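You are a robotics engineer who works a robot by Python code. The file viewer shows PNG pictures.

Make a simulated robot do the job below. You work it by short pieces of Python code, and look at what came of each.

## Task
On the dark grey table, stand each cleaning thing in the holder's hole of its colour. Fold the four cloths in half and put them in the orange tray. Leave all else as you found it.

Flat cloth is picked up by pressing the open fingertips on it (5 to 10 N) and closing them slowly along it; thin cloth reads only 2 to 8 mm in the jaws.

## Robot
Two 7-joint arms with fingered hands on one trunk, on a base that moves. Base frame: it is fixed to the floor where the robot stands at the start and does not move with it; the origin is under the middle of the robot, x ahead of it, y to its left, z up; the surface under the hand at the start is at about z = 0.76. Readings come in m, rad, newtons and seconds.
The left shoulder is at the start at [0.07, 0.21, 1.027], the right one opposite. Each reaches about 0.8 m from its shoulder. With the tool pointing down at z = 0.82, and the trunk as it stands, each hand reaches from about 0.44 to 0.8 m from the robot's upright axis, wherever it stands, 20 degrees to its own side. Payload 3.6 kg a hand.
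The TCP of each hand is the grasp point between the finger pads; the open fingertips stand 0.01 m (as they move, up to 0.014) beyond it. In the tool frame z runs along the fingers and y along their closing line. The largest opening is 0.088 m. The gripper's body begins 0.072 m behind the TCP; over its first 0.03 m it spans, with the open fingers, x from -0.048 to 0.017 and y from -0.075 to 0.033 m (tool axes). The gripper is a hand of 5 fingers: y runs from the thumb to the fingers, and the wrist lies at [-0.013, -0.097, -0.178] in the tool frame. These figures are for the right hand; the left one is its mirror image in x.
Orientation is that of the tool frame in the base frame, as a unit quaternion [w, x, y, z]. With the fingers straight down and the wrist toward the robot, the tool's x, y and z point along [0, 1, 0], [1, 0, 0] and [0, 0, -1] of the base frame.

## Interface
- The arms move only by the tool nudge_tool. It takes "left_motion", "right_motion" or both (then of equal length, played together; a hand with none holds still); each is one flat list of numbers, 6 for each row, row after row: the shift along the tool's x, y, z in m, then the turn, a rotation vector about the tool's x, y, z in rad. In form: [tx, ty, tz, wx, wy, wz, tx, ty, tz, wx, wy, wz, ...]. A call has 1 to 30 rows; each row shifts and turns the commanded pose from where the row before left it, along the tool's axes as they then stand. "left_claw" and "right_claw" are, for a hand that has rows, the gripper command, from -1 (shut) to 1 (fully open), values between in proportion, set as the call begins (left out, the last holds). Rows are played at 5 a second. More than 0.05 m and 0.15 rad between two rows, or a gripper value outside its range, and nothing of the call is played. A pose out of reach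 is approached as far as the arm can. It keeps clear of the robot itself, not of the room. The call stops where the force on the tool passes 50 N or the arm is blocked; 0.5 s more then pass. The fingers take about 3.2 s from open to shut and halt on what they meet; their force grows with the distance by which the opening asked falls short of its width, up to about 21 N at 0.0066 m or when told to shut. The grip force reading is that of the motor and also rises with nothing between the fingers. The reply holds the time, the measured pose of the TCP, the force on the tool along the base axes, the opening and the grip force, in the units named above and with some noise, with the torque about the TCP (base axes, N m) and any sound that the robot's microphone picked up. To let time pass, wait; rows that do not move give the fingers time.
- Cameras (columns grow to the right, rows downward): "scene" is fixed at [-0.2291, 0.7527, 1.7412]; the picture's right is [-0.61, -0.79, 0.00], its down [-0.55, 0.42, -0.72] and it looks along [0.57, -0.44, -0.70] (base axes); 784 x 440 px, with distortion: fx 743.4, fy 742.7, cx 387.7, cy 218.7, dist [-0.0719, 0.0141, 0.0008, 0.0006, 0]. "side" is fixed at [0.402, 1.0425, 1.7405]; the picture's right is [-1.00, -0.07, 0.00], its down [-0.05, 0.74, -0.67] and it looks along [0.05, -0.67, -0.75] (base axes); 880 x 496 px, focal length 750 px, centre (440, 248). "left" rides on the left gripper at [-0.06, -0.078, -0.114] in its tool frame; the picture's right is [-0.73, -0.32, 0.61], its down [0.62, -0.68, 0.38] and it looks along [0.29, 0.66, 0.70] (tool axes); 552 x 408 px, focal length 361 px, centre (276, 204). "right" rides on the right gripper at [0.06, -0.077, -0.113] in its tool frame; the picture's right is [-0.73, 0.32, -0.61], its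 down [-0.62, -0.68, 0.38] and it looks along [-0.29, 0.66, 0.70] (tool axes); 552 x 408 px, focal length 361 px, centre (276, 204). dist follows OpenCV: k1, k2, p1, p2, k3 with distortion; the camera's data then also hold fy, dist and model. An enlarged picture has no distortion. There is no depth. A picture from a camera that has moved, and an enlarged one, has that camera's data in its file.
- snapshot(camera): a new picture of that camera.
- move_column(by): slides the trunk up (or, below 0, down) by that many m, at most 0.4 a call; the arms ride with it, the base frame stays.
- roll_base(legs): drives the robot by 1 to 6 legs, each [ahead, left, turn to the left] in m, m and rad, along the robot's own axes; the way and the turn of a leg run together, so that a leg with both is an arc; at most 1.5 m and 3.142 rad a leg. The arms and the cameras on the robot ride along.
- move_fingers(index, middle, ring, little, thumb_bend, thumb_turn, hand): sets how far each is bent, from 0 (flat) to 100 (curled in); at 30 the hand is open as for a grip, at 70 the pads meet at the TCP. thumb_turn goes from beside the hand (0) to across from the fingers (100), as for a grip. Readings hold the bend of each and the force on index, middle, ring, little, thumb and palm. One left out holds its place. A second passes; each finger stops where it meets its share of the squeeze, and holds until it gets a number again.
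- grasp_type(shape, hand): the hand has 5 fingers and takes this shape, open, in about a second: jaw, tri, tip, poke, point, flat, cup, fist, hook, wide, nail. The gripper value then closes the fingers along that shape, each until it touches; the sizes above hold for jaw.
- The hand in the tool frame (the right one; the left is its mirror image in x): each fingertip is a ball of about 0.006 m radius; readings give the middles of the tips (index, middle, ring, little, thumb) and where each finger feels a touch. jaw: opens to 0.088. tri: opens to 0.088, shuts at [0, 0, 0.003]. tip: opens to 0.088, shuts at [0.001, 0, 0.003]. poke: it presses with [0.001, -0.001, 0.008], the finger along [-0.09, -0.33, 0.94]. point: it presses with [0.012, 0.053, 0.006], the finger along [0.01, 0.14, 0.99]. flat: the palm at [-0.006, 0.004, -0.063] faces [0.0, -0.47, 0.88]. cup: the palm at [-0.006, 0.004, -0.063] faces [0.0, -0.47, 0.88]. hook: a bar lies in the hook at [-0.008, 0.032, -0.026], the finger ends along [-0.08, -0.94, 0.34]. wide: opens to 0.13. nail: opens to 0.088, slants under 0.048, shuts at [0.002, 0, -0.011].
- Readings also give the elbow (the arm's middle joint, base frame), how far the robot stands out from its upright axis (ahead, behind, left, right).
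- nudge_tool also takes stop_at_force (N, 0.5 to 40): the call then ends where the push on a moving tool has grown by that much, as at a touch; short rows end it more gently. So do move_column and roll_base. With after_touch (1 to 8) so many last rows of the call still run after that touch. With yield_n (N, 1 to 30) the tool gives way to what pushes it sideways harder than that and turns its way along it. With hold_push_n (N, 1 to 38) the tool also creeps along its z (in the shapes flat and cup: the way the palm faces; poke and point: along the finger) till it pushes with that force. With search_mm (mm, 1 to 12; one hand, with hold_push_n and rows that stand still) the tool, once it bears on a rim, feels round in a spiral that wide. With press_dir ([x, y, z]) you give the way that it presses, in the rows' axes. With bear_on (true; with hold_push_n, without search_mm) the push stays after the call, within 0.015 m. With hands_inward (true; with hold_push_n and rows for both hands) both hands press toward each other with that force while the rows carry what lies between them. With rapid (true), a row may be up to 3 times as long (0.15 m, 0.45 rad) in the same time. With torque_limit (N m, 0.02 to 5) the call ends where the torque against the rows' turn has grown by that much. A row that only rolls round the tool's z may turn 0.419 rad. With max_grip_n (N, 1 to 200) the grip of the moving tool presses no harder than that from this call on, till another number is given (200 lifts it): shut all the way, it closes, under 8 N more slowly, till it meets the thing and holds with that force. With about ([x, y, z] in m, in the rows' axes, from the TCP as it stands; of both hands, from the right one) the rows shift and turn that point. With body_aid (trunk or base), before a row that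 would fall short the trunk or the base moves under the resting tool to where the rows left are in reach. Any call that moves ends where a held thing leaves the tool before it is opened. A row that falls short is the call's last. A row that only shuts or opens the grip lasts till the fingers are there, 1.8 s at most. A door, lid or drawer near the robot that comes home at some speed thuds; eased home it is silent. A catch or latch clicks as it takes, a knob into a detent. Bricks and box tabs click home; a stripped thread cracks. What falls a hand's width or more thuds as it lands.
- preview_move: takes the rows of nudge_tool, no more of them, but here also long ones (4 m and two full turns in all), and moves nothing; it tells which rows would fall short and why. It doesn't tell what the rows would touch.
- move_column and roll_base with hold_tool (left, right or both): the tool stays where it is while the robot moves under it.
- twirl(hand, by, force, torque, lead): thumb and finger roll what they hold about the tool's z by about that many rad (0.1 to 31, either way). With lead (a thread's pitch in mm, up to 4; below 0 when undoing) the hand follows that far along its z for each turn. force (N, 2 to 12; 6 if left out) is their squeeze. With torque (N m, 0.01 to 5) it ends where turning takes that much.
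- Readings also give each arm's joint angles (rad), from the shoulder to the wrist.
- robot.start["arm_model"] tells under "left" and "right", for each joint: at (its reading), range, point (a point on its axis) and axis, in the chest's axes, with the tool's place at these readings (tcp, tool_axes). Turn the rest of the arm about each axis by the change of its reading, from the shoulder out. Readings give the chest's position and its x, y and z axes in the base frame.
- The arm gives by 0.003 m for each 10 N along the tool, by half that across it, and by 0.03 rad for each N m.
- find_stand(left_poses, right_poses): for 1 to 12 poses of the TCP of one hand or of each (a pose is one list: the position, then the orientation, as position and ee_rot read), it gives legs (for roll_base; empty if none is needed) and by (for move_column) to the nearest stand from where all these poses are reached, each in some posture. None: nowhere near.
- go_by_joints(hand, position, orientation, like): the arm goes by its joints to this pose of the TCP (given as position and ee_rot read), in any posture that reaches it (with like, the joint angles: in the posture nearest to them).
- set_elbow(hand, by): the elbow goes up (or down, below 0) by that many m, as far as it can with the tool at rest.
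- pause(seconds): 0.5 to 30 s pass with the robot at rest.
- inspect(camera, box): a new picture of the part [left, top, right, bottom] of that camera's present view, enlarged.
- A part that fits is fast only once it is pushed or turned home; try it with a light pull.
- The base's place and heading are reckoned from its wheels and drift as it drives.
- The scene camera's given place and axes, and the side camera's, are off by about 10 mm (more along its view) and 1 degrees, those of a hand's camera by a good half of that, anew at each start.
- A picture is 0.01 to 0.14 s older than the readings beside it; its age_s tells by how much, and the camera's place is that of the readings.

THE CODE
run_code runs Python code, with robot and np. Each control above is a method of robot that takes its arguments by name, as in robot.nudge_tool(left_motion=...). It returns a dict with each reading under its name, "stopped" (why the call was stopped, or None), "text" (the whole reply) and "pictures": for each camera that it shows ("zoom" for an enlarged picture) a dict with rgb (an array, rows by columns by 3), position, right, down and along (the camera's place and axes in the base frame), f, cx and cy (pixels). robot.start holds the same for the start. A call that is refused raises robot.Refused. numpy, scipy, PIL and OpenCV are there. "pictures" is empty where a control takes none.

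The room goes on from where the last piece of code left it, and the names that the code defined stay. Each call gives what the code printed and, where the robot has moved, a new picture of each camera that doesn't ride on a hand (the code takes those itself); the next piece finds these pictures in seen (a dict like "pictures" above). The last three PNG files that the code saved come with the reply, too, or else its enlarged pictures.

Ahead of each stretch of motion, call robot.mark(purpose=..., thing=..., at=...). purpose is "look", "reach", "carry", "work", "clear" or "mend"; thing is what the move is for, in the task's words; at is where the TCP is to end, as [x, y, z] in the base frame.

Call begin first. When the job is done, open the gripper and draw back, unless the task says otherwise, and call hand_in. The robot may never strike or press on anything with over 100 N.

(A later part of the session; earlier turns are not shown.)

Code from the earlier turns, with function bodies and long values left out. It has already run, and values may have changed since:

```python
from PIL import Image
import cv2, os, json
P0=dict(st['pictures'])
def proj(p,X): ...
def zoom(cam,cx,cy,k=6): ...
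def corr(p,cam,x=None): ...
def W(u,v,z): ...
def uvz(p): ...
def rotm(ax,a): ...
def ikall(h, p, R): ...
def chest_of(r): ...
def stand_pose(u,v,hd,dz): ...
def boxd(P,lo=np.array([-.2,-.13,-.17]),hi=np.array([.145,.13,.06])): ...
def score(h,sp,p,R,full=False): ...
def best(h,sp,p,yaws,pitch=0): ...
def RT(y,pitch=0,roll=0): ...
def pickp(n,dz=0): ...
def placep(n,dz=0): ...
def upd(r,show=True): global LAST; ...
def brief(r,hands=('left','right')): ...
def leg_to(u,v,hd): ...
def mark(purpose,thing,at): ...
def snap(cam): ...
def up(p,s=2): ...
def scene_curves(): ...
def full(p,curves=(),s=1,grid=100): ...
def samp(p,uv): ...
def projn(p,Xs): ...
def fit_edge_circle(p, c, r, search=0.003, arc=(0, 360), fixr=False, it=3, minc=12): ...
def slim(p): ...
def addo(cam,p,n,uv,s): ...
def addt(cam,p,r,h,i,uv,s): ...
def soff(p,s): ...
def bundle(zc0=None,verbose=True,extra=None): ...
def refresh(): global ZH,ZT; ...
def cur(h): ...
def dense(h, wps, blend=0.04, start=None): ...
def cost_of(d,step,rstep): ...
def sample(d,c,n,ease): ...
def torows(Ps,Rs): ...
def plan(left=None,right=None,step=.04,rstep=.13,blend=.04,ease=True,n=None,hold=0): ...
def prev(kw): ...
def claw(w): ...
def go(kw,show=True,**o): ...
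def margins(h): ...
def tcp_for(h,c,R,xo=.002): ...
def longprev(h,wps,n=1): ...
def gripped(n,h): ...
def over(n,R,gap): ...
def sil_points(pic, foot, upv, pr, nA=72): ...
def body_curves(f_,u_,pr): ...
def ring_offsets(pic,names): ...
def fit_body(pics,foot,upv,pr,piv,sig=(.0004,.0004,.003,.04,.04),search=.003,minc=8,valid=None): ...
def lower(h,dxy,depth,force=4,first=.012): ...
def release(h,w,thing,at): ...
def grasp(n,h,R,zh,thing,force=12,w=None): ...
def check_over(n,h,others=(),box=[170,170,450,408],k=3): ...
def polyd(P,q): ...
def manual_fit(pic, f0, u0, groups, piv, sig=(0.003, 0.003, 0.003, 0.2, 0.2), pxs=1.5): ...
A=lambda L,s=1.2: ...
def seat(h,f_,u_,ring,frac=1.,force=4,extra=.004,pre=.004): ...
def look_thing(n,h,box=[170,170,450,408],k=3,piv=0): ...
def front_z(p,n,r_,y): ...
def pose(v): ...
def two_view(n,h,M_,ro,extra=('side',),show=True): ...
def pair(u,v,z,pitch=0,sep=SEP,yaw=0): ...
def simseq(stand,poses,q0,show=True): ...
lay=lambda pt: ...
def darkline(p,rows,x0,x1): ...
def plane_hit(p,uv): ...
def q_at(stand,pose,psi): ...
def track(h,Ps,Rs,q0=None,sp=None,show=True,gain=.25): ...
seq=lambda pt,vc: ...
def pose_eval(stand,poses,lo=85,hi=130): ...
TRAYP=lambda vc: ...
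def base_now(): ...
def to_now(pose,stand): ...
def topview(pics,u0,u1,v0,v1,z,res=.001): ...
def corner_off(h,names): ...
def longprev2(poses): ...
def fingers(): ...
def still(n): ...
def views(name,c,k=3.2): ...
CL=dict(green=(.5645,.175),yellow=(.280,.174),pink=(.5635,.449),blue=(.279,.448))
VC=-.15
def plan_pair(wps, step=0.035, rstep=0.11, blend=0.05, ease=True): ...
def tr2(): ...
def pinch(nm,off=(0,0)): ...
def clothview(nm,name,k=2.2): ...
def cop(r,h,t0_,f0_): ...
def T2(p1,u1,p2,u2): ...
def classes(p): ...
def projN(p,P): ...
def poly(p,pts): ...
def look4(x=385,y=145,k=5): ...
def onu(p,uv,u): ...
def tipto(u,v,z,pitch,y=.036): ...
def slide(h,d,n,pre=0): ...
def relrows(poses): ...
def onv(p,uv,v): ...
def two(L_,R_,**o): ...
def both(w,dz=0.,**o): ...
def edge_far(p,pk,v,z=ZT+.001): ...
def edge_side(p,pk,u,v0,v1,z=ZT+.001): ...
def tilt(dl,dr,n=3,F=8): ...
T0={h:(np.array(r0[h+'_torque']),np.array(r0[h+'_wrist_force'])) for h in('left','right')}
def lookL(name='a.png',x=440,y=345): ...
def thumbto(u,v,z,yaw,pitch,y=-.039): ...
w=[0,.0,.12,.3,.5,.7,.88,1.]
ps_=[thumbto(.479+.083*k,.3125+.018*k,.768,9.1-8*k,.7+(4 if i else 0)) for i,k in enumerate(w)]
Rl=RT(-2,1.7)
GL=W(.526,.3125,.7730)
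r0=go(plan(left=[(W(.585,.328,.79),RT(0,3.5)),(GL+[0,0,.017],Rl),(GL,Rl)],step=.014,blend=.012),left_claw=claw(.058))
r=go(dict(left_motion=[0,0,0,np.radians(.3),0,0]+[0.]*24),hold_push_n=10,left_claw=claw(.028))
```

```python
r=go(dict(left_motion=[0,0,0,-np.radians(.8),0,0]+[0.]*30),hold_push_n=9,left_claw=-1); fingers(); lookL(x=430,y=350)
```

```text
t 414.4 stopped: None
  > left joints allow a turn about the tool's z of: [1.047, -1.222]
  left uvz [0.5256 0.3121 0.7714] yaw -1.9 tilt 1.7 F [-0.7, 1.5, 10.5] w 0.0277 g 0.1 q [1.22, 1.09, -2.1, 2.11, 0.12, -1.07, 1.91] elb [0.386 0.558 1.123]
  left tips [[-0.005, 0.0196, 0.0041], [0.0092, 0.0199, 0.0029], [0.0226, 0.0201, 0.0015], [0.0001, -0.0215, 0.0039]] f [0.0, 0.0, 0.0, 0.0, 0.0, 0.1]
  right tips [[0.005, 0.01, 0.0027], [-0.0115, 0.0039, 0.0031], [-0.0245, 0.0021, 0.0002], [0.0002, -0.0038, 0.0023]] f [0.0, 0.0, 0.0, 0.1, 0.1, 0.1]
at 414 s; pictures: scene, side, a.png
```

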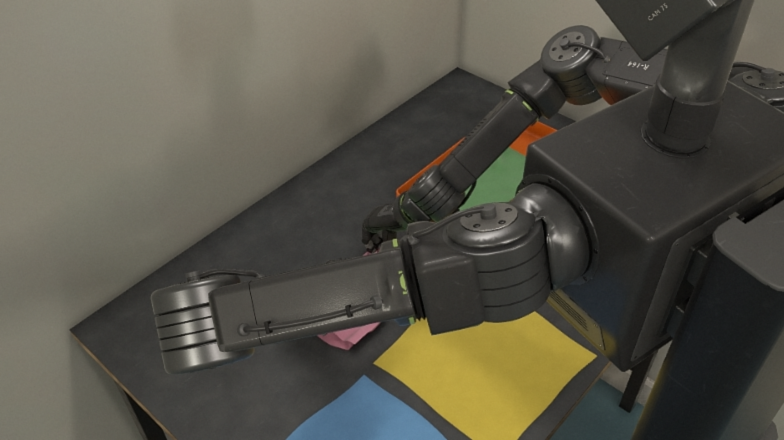

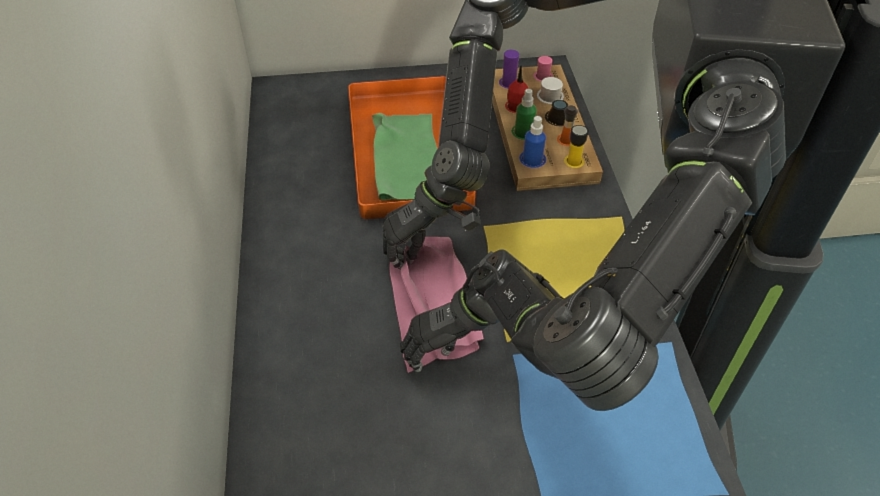

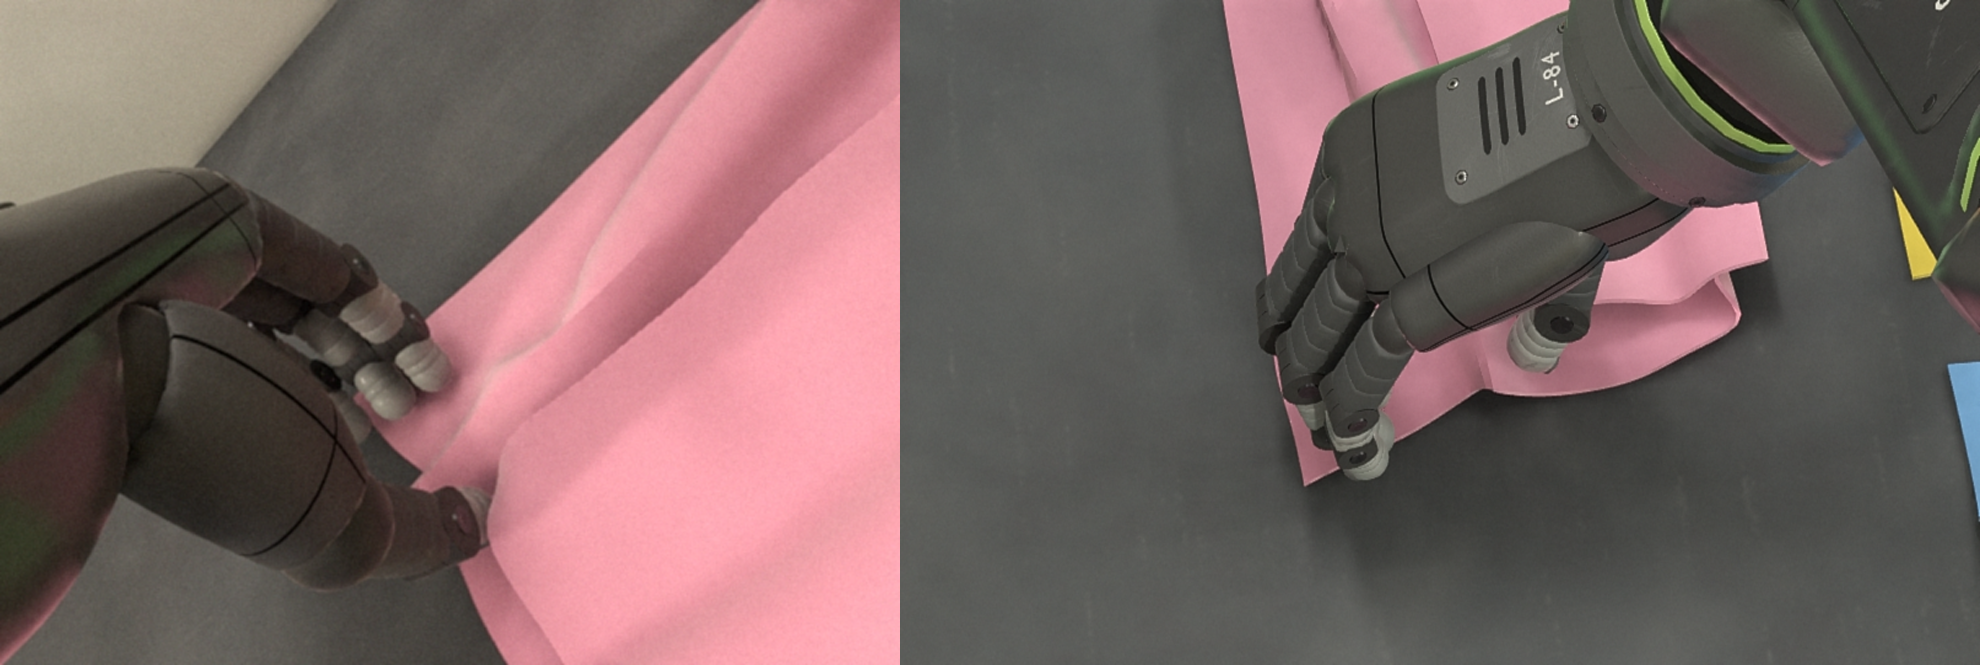

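```python
r=go(dict(left_motion=[0.]*36),hold_push_n=9,left_claw=-1); fingers(); lookL(x=430,y=350)
```

```text
t 416.0 stopped: None
  > left joints allow a turn about the tool's z of: [1.047, -1.222]
  left uvz [0.5255 0.312  0.7711] yaw -1.9 tilt 1.7 F [-1.7, 1.4, 8.6] w 0.0283 g 0.2 q [1.22, 1.09, -2.1, 2.11, 0.12, -1.08, 1.91] elb [0.386 0.558 1.123]
  left tips [[-0.005, 0.0196, 0.0041], [0.0092, 0.0199, 0.0029], [0.0226, 0.0201, 0.0015], [0.0, -0.0211, 0.0017]] f [0.1, 0.0, 0.1, 0.0, 0.1, 0.1]
  right tips [[0.005, 0.01, 0.0027], [-0.0115, 0.0039, 0.0031], [-0.0245, 0.0021, 0.0002], [0.0002, -0.0038, 0.0023]] f [0.0, 0.1, 0.1, 0.0, 0.0, 0.0]
at 416 s; pictures: scene, side, a.png
```

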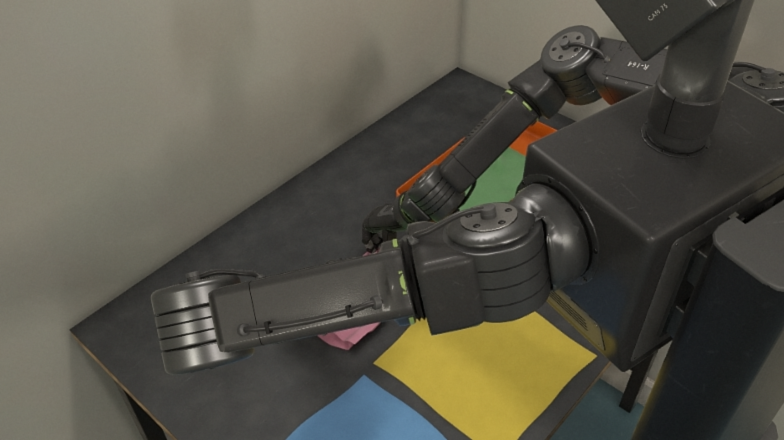

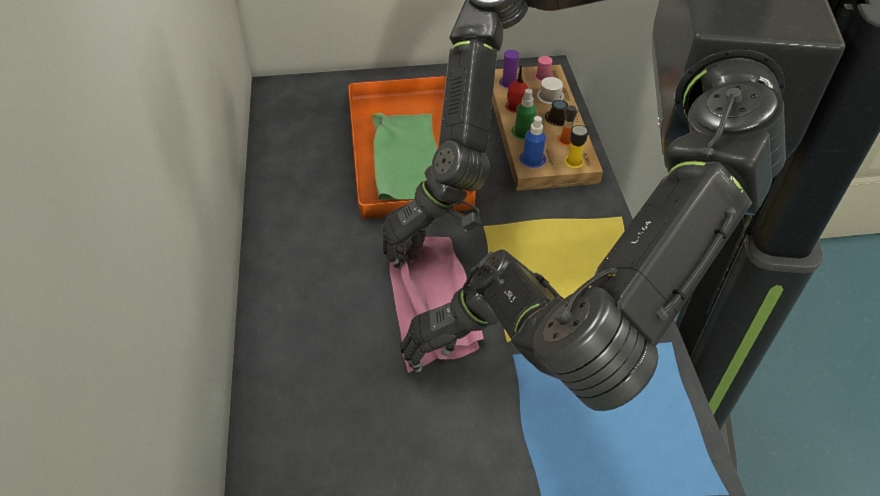

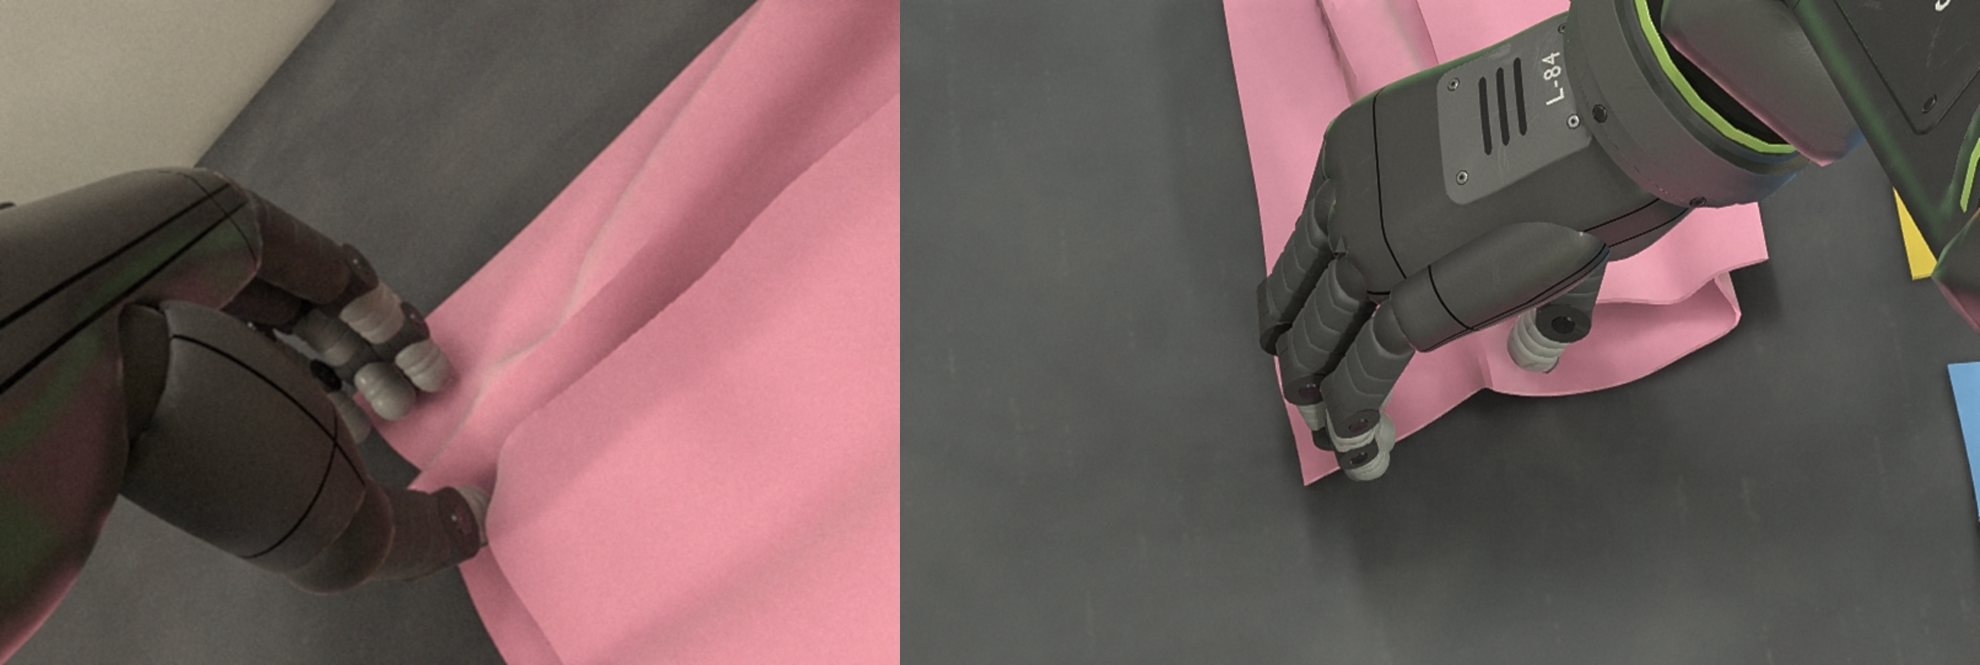

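```python
r=go(dict(left_motion=[0.]*6),left_claw=claw(.029)); 
r=go(dict(left_motion=[0.]*36),hold_push_n=9,left_claw=-1,max_grip_n=200); fingers(); lookL(x=430,y=350)
```

```text
t 417.2 stopped: None
  > left joints allow a turn about the tool's z of: [1.047, -1.222]
  left uvz [0.5257 0.3117 0.7716] yaw -1.9 tilt 1.6 F [0.4, 0.6, 1.2] w 0.0276 g 0.0 q [1.22, 1.09, -2.1, 2.11, 0.12, -1.08, 1.9] elb [0.387 0.559 1.123]
t 420.0 stopped: None
  > left joints allow a turn about the tool's z of: [1.047, -1.222]
  left uvz [0.5241 0.3117 0.7705] yaw -1.9 tilt 1.8 F [-3.2, 0.8, 8.9] w 0.0 g 21.1 q [1.21, 1.08, -2.1, 2.11, 0.11, -1.08, 1.91] elb [0.386 0.558 1.122]
  left tips [[-0.0049, -0.002, 0.0019], [0.0089, -0.0017, 0.0033], [0.0243, -0.0005, 0.0014], [0.0012, -0.0103, 0.002]] f [0.0, 0.0, 0.0, 0.0, 0.0, 0.0]
  right tips [[0.005, 0.01, 0.0027], [-0.0115, 0.0039, 0.0031], [-0.0245, 0.0021, 0.0002], [0.0002, -0.0038, 0.0023]] f [0.0, 0.1, 0.1, 0.0, 0.1, 0.1]
at 420 s; pictures: scene, side, a.png
```

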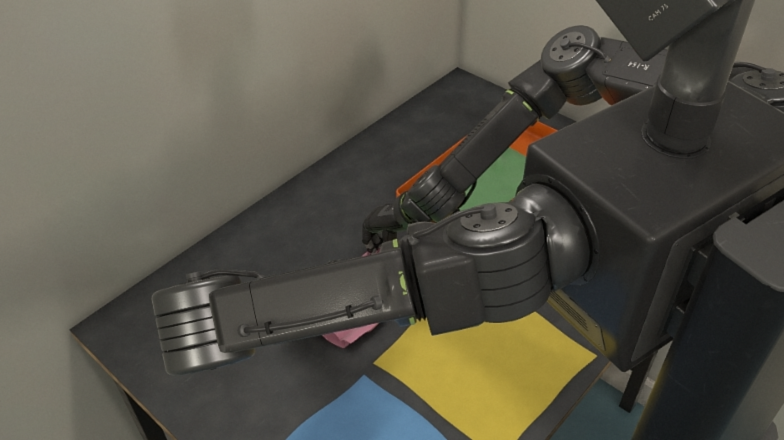

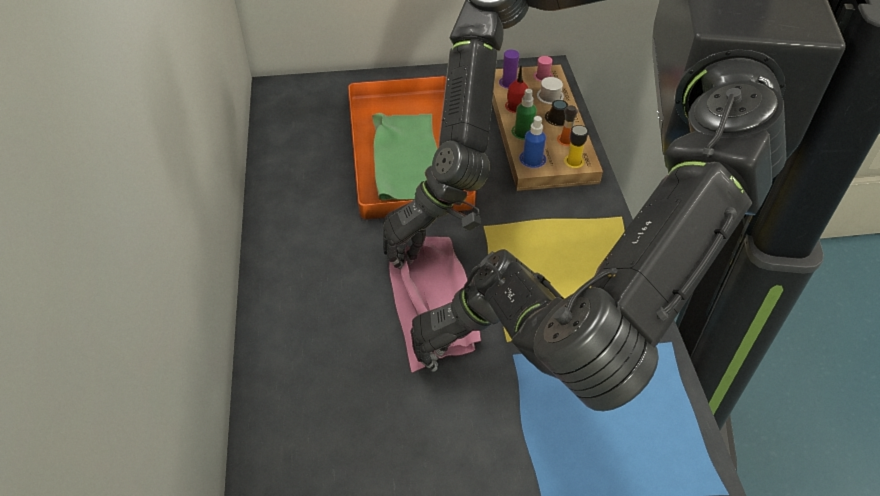

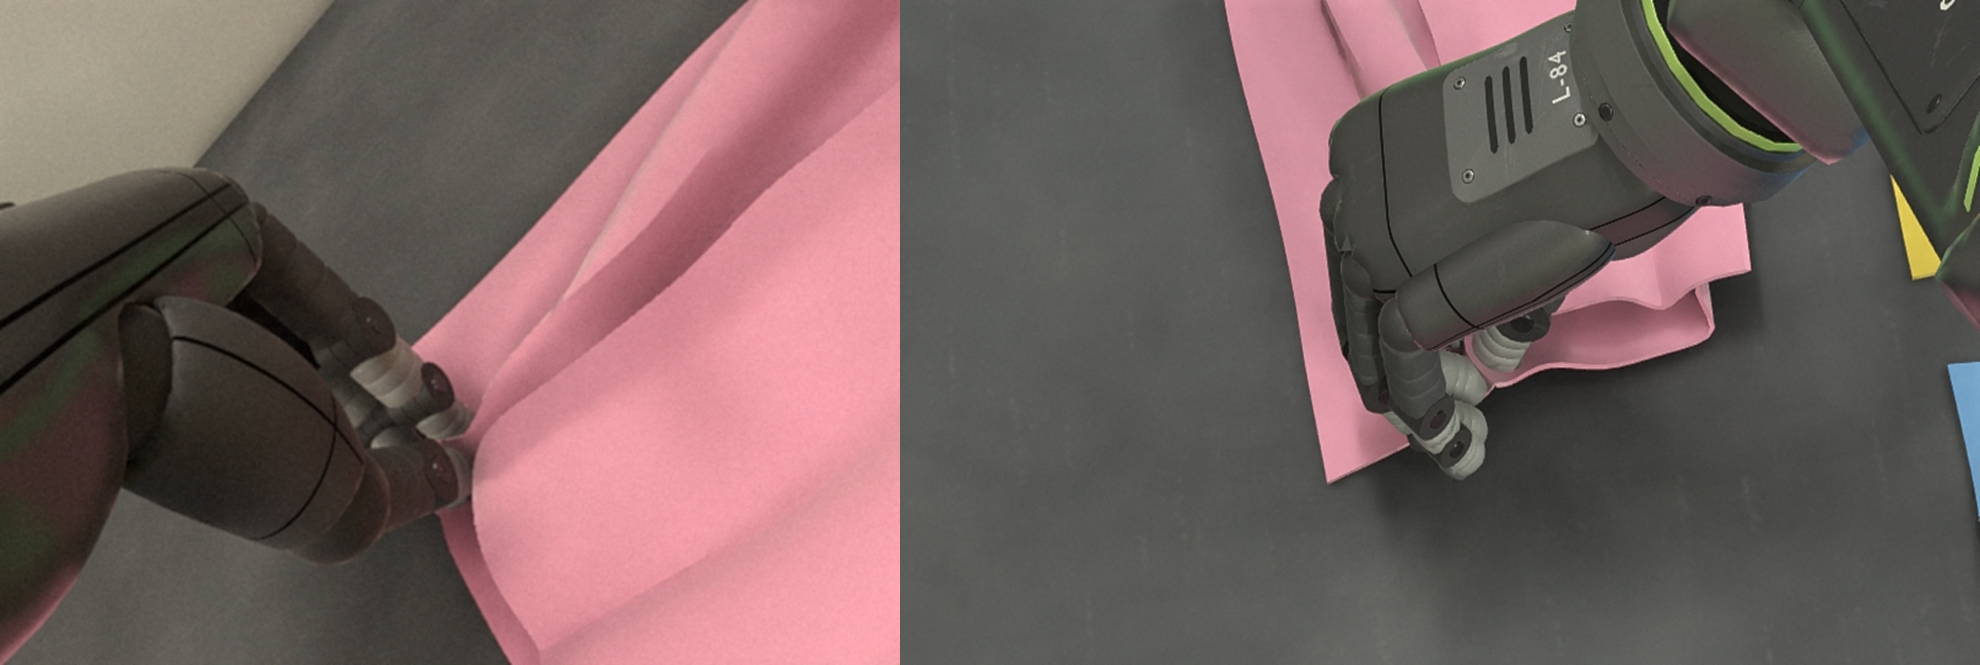

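```python
SP=.192
kw=two([(.532,.314,.81,-1),(.555,.296,.90,-8),(.575,.266,.985,-14)],[(.548,.126,.81,-1),(.56,.104,.90,-8),(.575,.074,.985,-14)],step=.022)
ok=prev(kw)
if ok: go(kw); fingers(); views('b.png',W(.57,.17,.88),2.6)
```

```text
preview 12 rows: ['every row is in reach']
t 422.9 stopped: None
  > left joints allow a turn about the tool's z of: [2.094, -1.222]
  > right joints allow a turn about the tool's z of: [1.047, -0.698]
  left uvz [0.5756 0.2663 0.9825] yaw -0.1 tilt 13.9 F [0.9, 0.5, -0.5] w 0.0 g 20.4 q [1.86, 1.04, -1.96, 2.1, 1.22, -1.28, 1.37] elb [0.409 0.544 1.234]
  right uvz [0.5758 0.0742 0.9843] yaw 0.0 tilt 14.2 F [0.7, -0.2, 0.8] w 0.0 g 20.8 q [1.73, 0.23, -1.81, 1.59, -1.79, 1.2, -1.95] elb [ 0.362 -0.178  1.235]
  left tips [[-0.0056, -0.0009, 0.0022], [0.0089, -0.0017, 0.0033], [0.0243, -0.0005, 0.0014], [0.0015, -0.0102, 0.0024]] f [0.0, 0.0, 0.1, 0.0, 0.0, 0.1]
  right tips [[0.0049, 0.0114, 0.003], [-0.0105, 0.0014, 0.0026], [-0.0245, 0.0021, 0.0002], [0.0021, 0.0004, 0.0022]] f [0.0, 0.0, 0.0, 0.0, 0.0, 0.1]
at 425 s; pictures: scene, side, b.png
```

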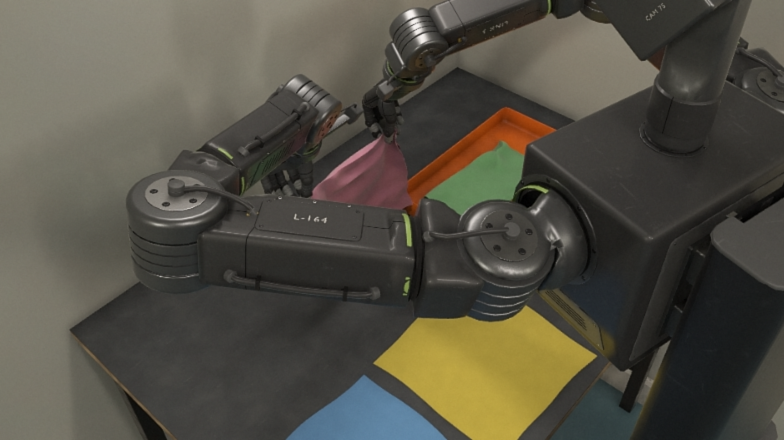

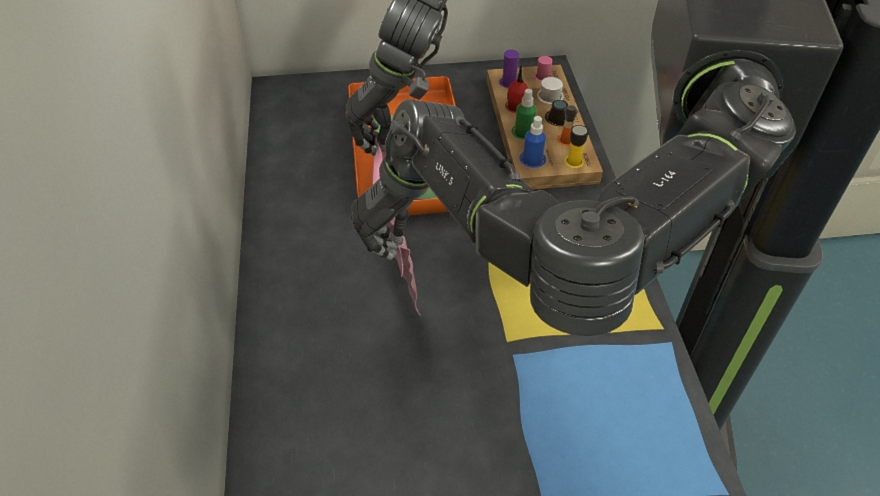

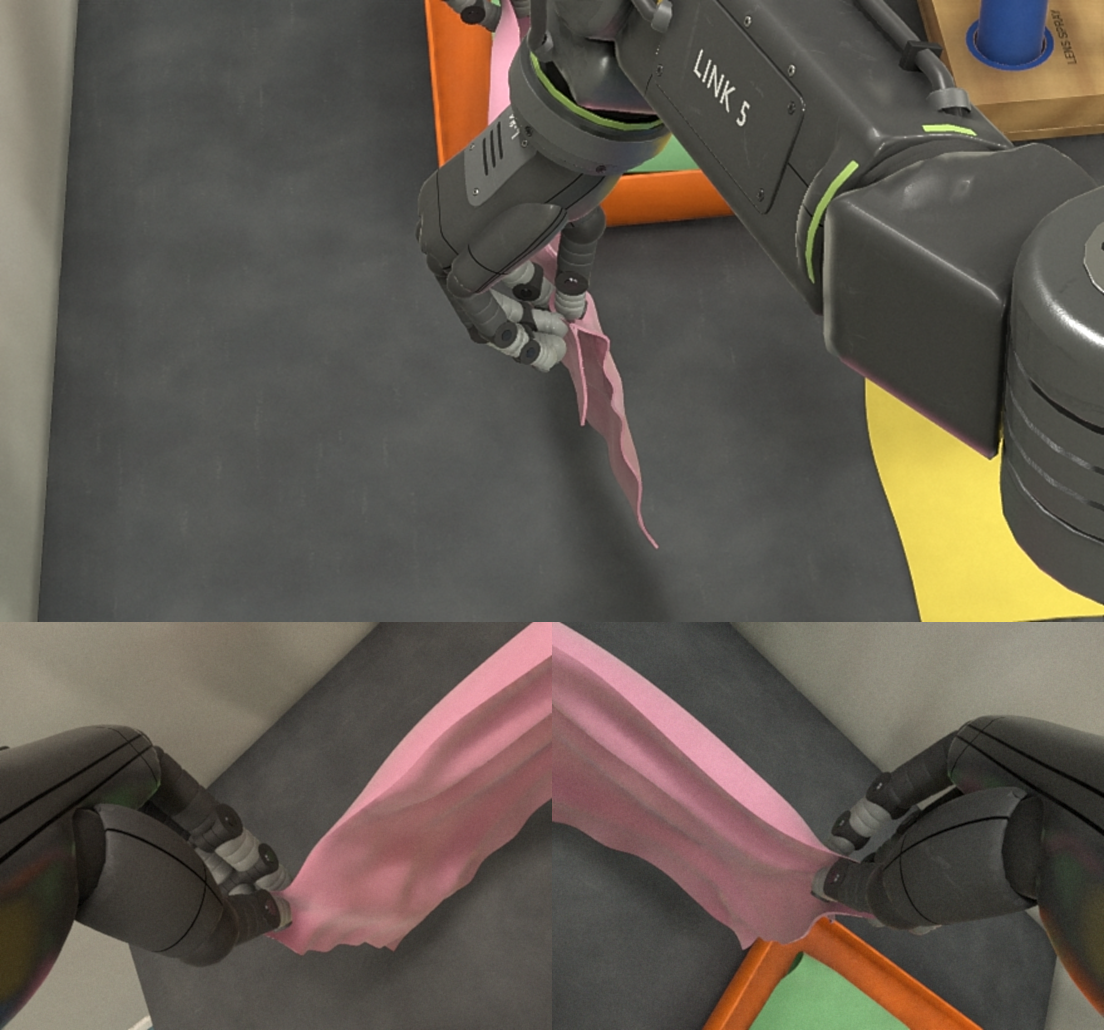

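```python
uv=proj(corr(P0['side'],'side'),W(.57,.17,.88)); a=corr(zoom('side',uv[0],uv[1],2.6),'side'); k=880/1104
for v in(.275,.285): print(v,[uvz(onv(a,np.array(q)*k,v)).round(3).tolist() for q in[(656,547),(583,425),(580,330)]])
b=corr(zoom('scene',360,170,4.5),'scene'); a2=corr(zoom('side',400,270,5),'side')
Image.fromarray(np.vstack([np.hstack([cv2.resize(b['rgb'],(900,505),interpolation=cv2.INTER_CUBIC),cv2.resize(a2['rgb'],(900,505))]),np.hstack([cv2.resize(snap(h)['rgb'],(900,665),interpolation=cv2.INTER_CUBIC) for h in('left','right')])])).save('c.png')
```

```text
0.275 [[0.532, 0.275, 0.828], [0.563, 0.275, 0.921], [0.562, 0.275, 0.983]]
0.285 [[0.533, 0.285, 0.841], [0.564, 0.285, 0.934], [0.563, 0.285, 0.995]]
at 426 s; pictures: c.png
```

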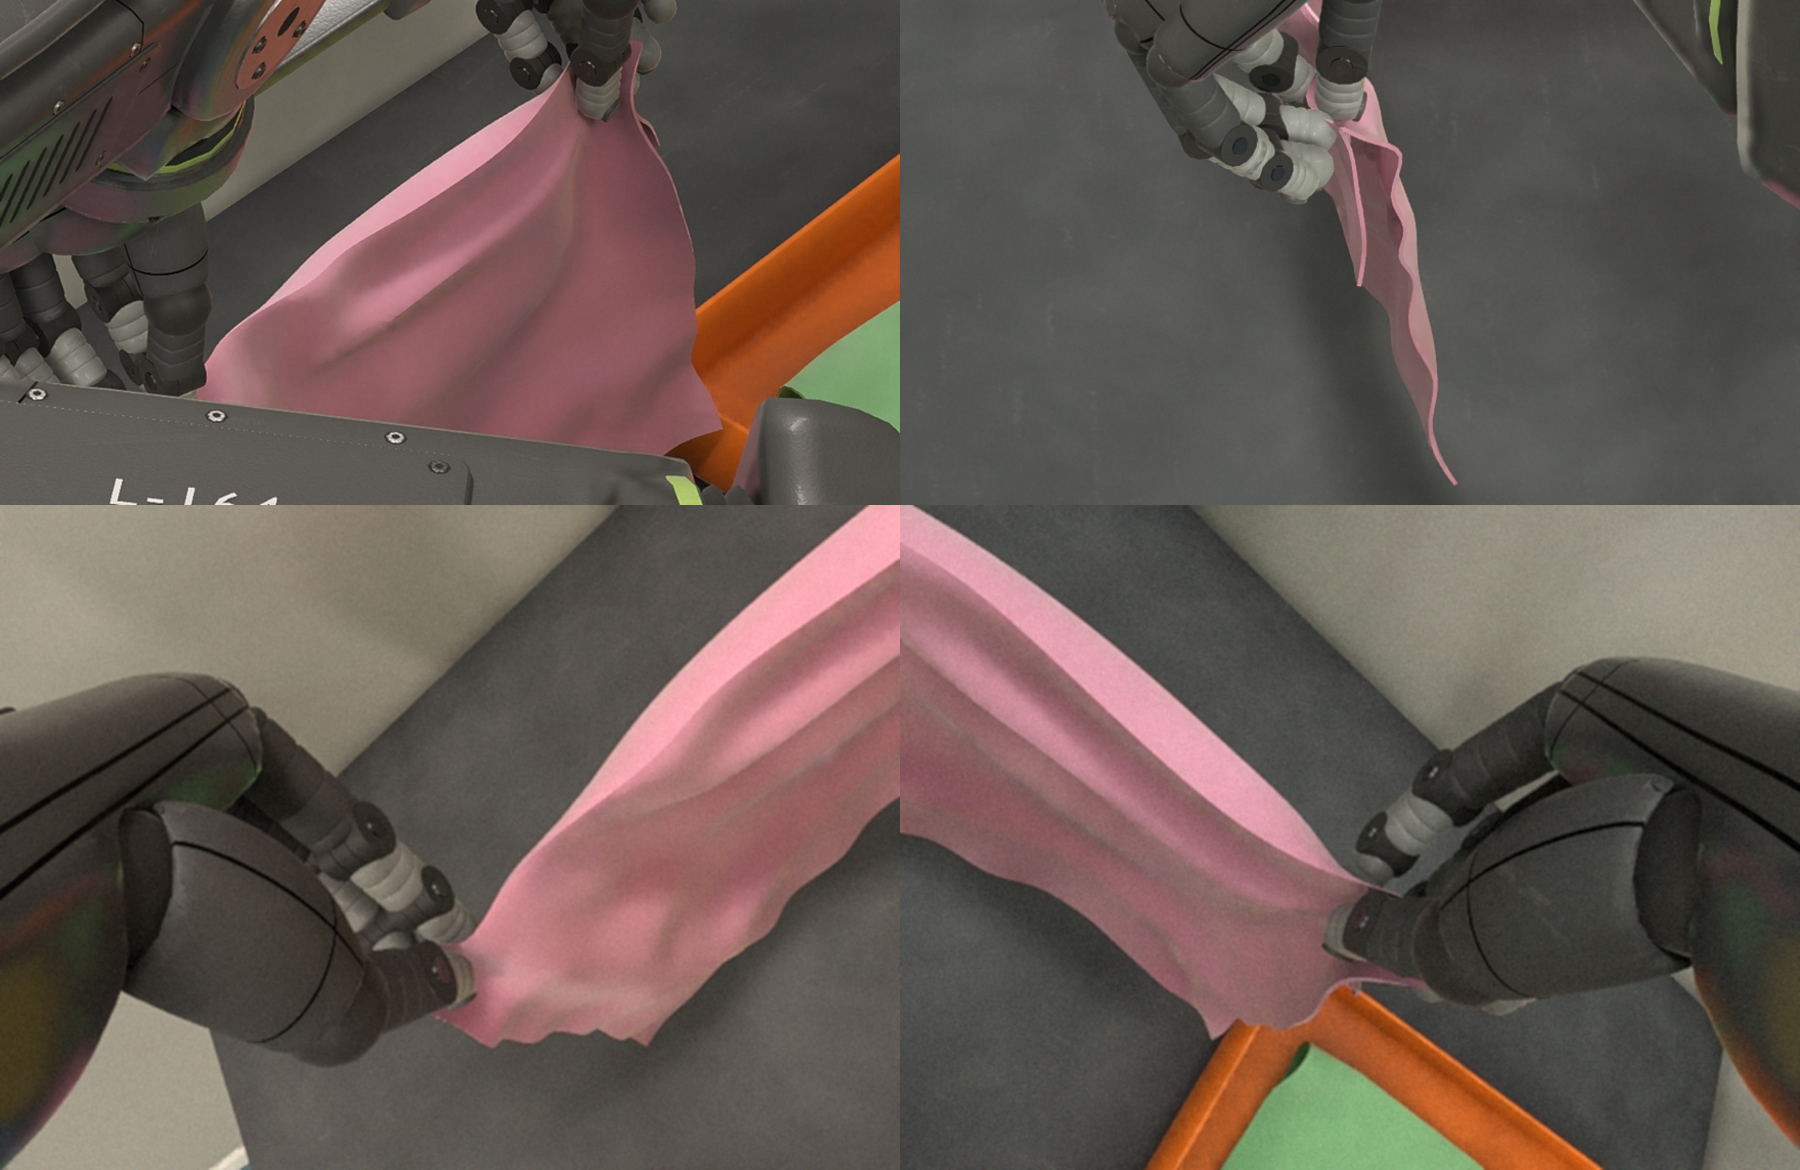

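```python
mark('carry','pink cloth',W(.512,VC-.01,.795))
VP=VC-.01; vl,vr=VP+SP/2,VP-SP/2
kw=two([(.585,.10,1.005,-19),(.59,vl+.02,1.005,-22),(.594,vl,.98,-21)],[(.585,.10-SP,1.022,-19),(.59,vr+.02,1.022,-22),(.594,vr,.998,-21)],step=.03,blend=.03)
ok=prev(kw); tr2()
def gridview(u=.575,name='c.png'):
    b=corr(zoom('scene',475,115,3.6),'scene'); im=cv2.resize(b['rgb'],(1568,880),interpolation=cv2.INTER_CUBIC).copy()
    for z in np.arange(.78,.99,.02):
        q=[np.array(proj(b,W(u,v,z)))*2 for v in(-.02,-.30)]; cv2.line(im,tuple(np.int32(q[0])),tuple(np.int32(q[1])),(0,255,255),1); cv2.putText(im,'%.2f'%z,tuple(np.int32(q[1])),0,.6,(255,255,0),2)
    for v in np.arange(-.05,-.31,-.05):
        q=[np.array(proj(b,W(u,v,z)))*2 for z in(.77,.99)]; cv2.line(im,tuple(np.int32(q[0])),tuple(np.int32(q[1])),(0,255,255),1); cv2.putText(im,'%.2f'%v,tuple(np.int32(q[1])),0,.6,(255,255,0),2)
    Image.fromarray(im).save(name)
if ok: go(kw); views('b.png',W(.56,VC,.85),2.6); gridview()
```

```text
preview 13 rows: ['every row is in reach']
left q [ 1.75 -0.1  -1.94  1.01  1.65 -1.27  1.35] err 0.0000 margin 0.12 elbow min [0.41 0.21 1.23] max [0.48 0.54 1.27]
right q [ 1.74  0.71 -1.86  1.19 -1.45  1.18 -2.92] err 0.0000 margin 0.08 elbow min [ 0.28 -0.3   1.23] max [ 0.36 -0.18  1.26]
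t 430.1 stopped: None
  > left joints allow a turn about the tool's z of: [1.745, -0.349]
  > right joints allow a turn about the tool's z of: [1.222, 0.0]
  left uvz [ 0.5949 -0.0637  0.9783] yaw -0.2 tilt 20.9 F [0.3, 0.7, -0.2] w 0.0 g 20.8 q [1.68, -0.07, -1.82, 1.03, 1.52, -1.34, 1.36] elb [0.461 0.223 1.221]
  right uvz [ 0.5938 -0.2558  0.9974] yaw 0.0 tilt 20.7 F [0.9, -0.1, 0.8] w 0.0 g 21.0 q [1.72, 0.73, -1.82, 1.22, -1.48, 1.19, -2.9] elb [ 0.273 -0.303  1.225]
at 430 s; pictures: scene, side, b.png, c.png
```

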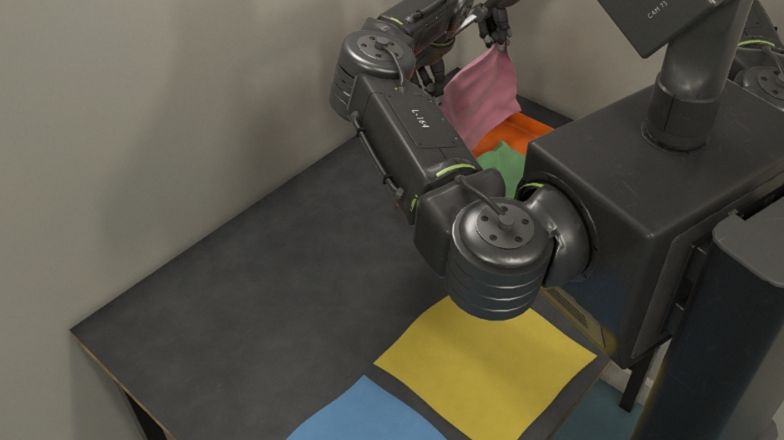

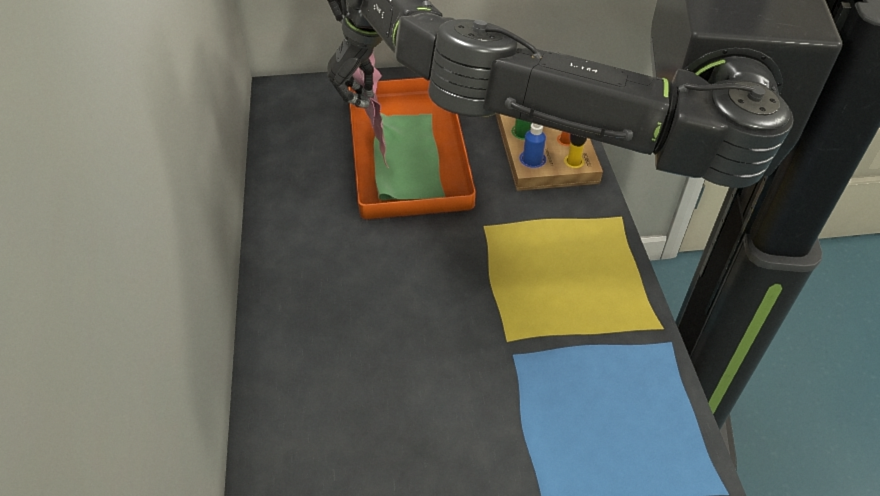

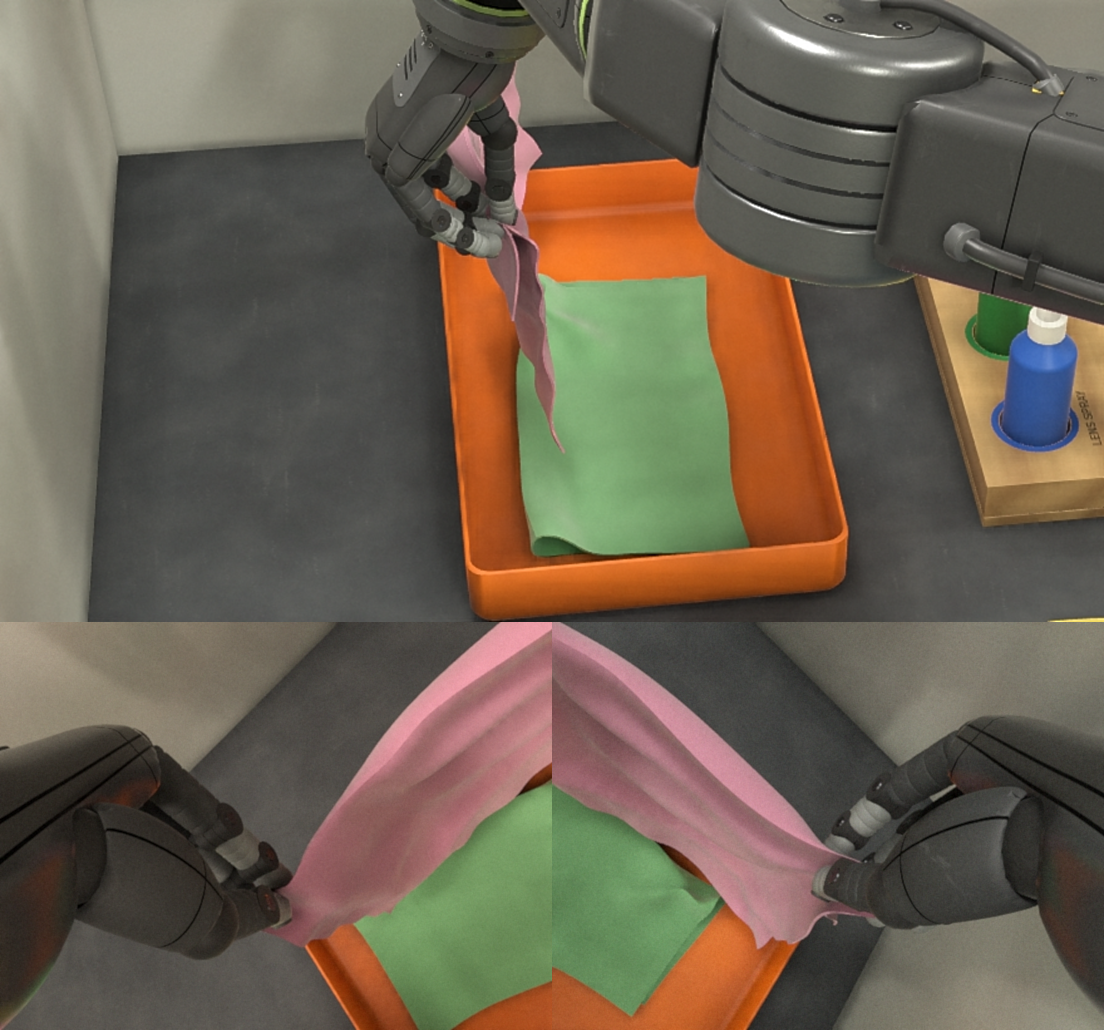

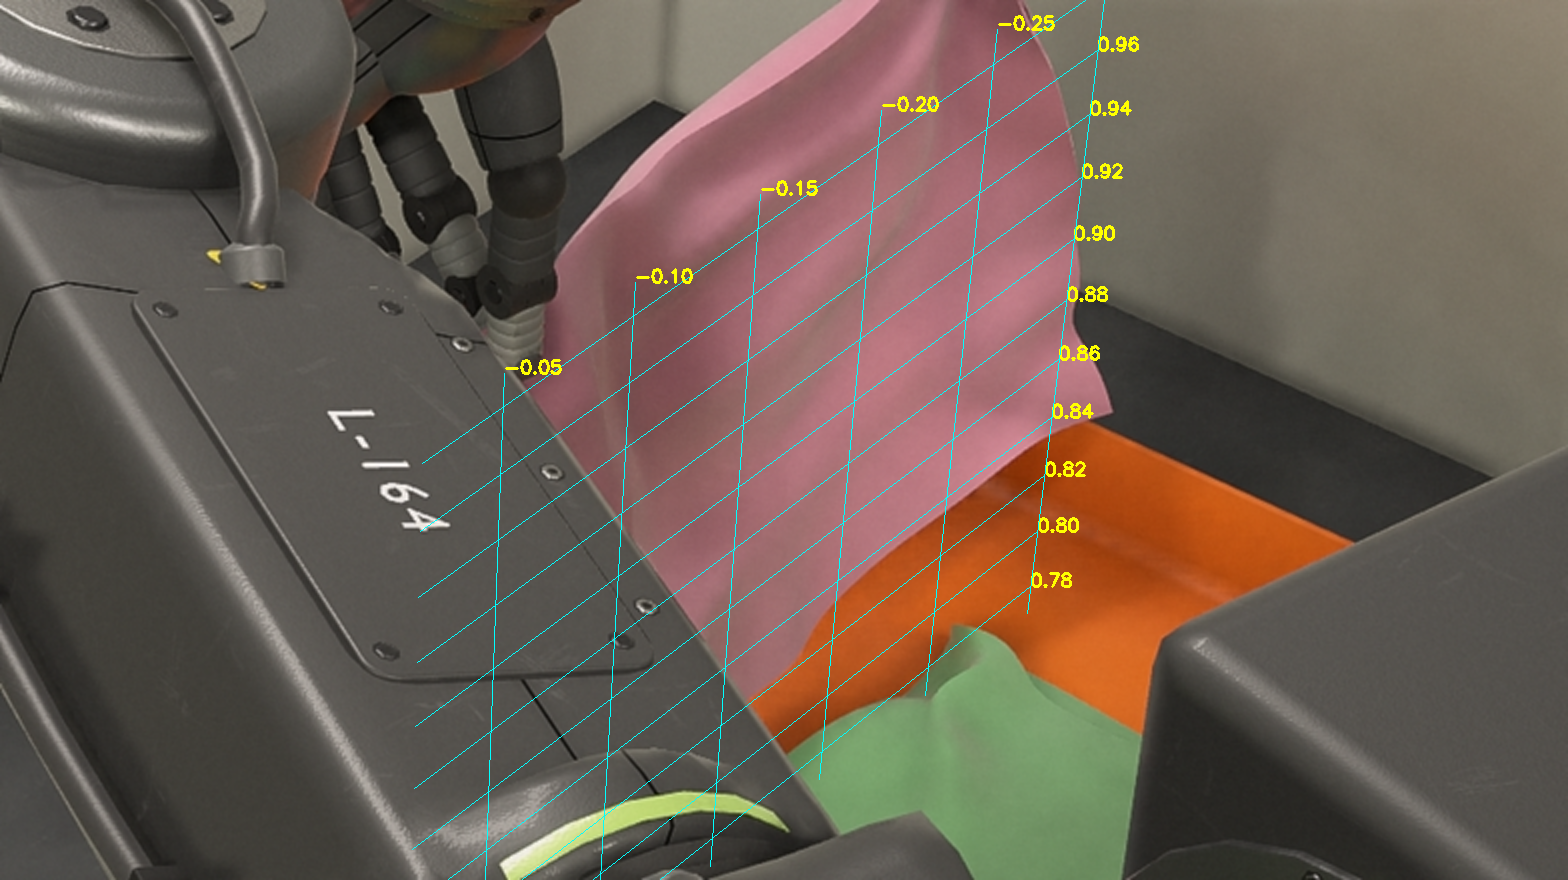

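```python
A=[zoom('scene',475,100,3.2)['rgb'],zoom('side',385,105,3.2)['rgb']]
r=upd(robot.pause(seconds=1.0),False); print({h:(r[h+'_wrist_force'],r.get(h+'_mean force')) for h in('left','right')}); fingers()
B=[zoom('scene',475,100,3.2)['rgb'],zoom('side',385,105,3.2)['rgb']]
Image.fromarray(np.vstack([np.hstack([cv2.resize(x,(900,506)) for x in X_]) for X_ in(A,B)])).save('a.png')
```

```text
{'left': ([0.3, 0.9, 0.0], [0.36, 0.82, -0.09]), 'right': ([0.7, 0.4, 0.6], [0.81, 0.27, 0.93])}
  left tips [[-0.0061, 0.0005, 0.0028], [0.0093, -0.0005, 0.0032], [0.0243, -0.0005, 0.0014], [0.0002, -0.0089, 0.0014]] f [0.0, 0.0, 0.0, 0.0, 0.0, 0.1]
  right tips [[0.005, 0.0122, 0.0035], [-0.0105, 0.0014, 0.0026], [-0.0245, 0.0021, 0.0002], [0.0021, 0.0004, 0.0022]] f [0.0, 0.1, 0.0, 0.0, 0.0, 0.0]
at 431 s; pictures: scene, side, a.png
```

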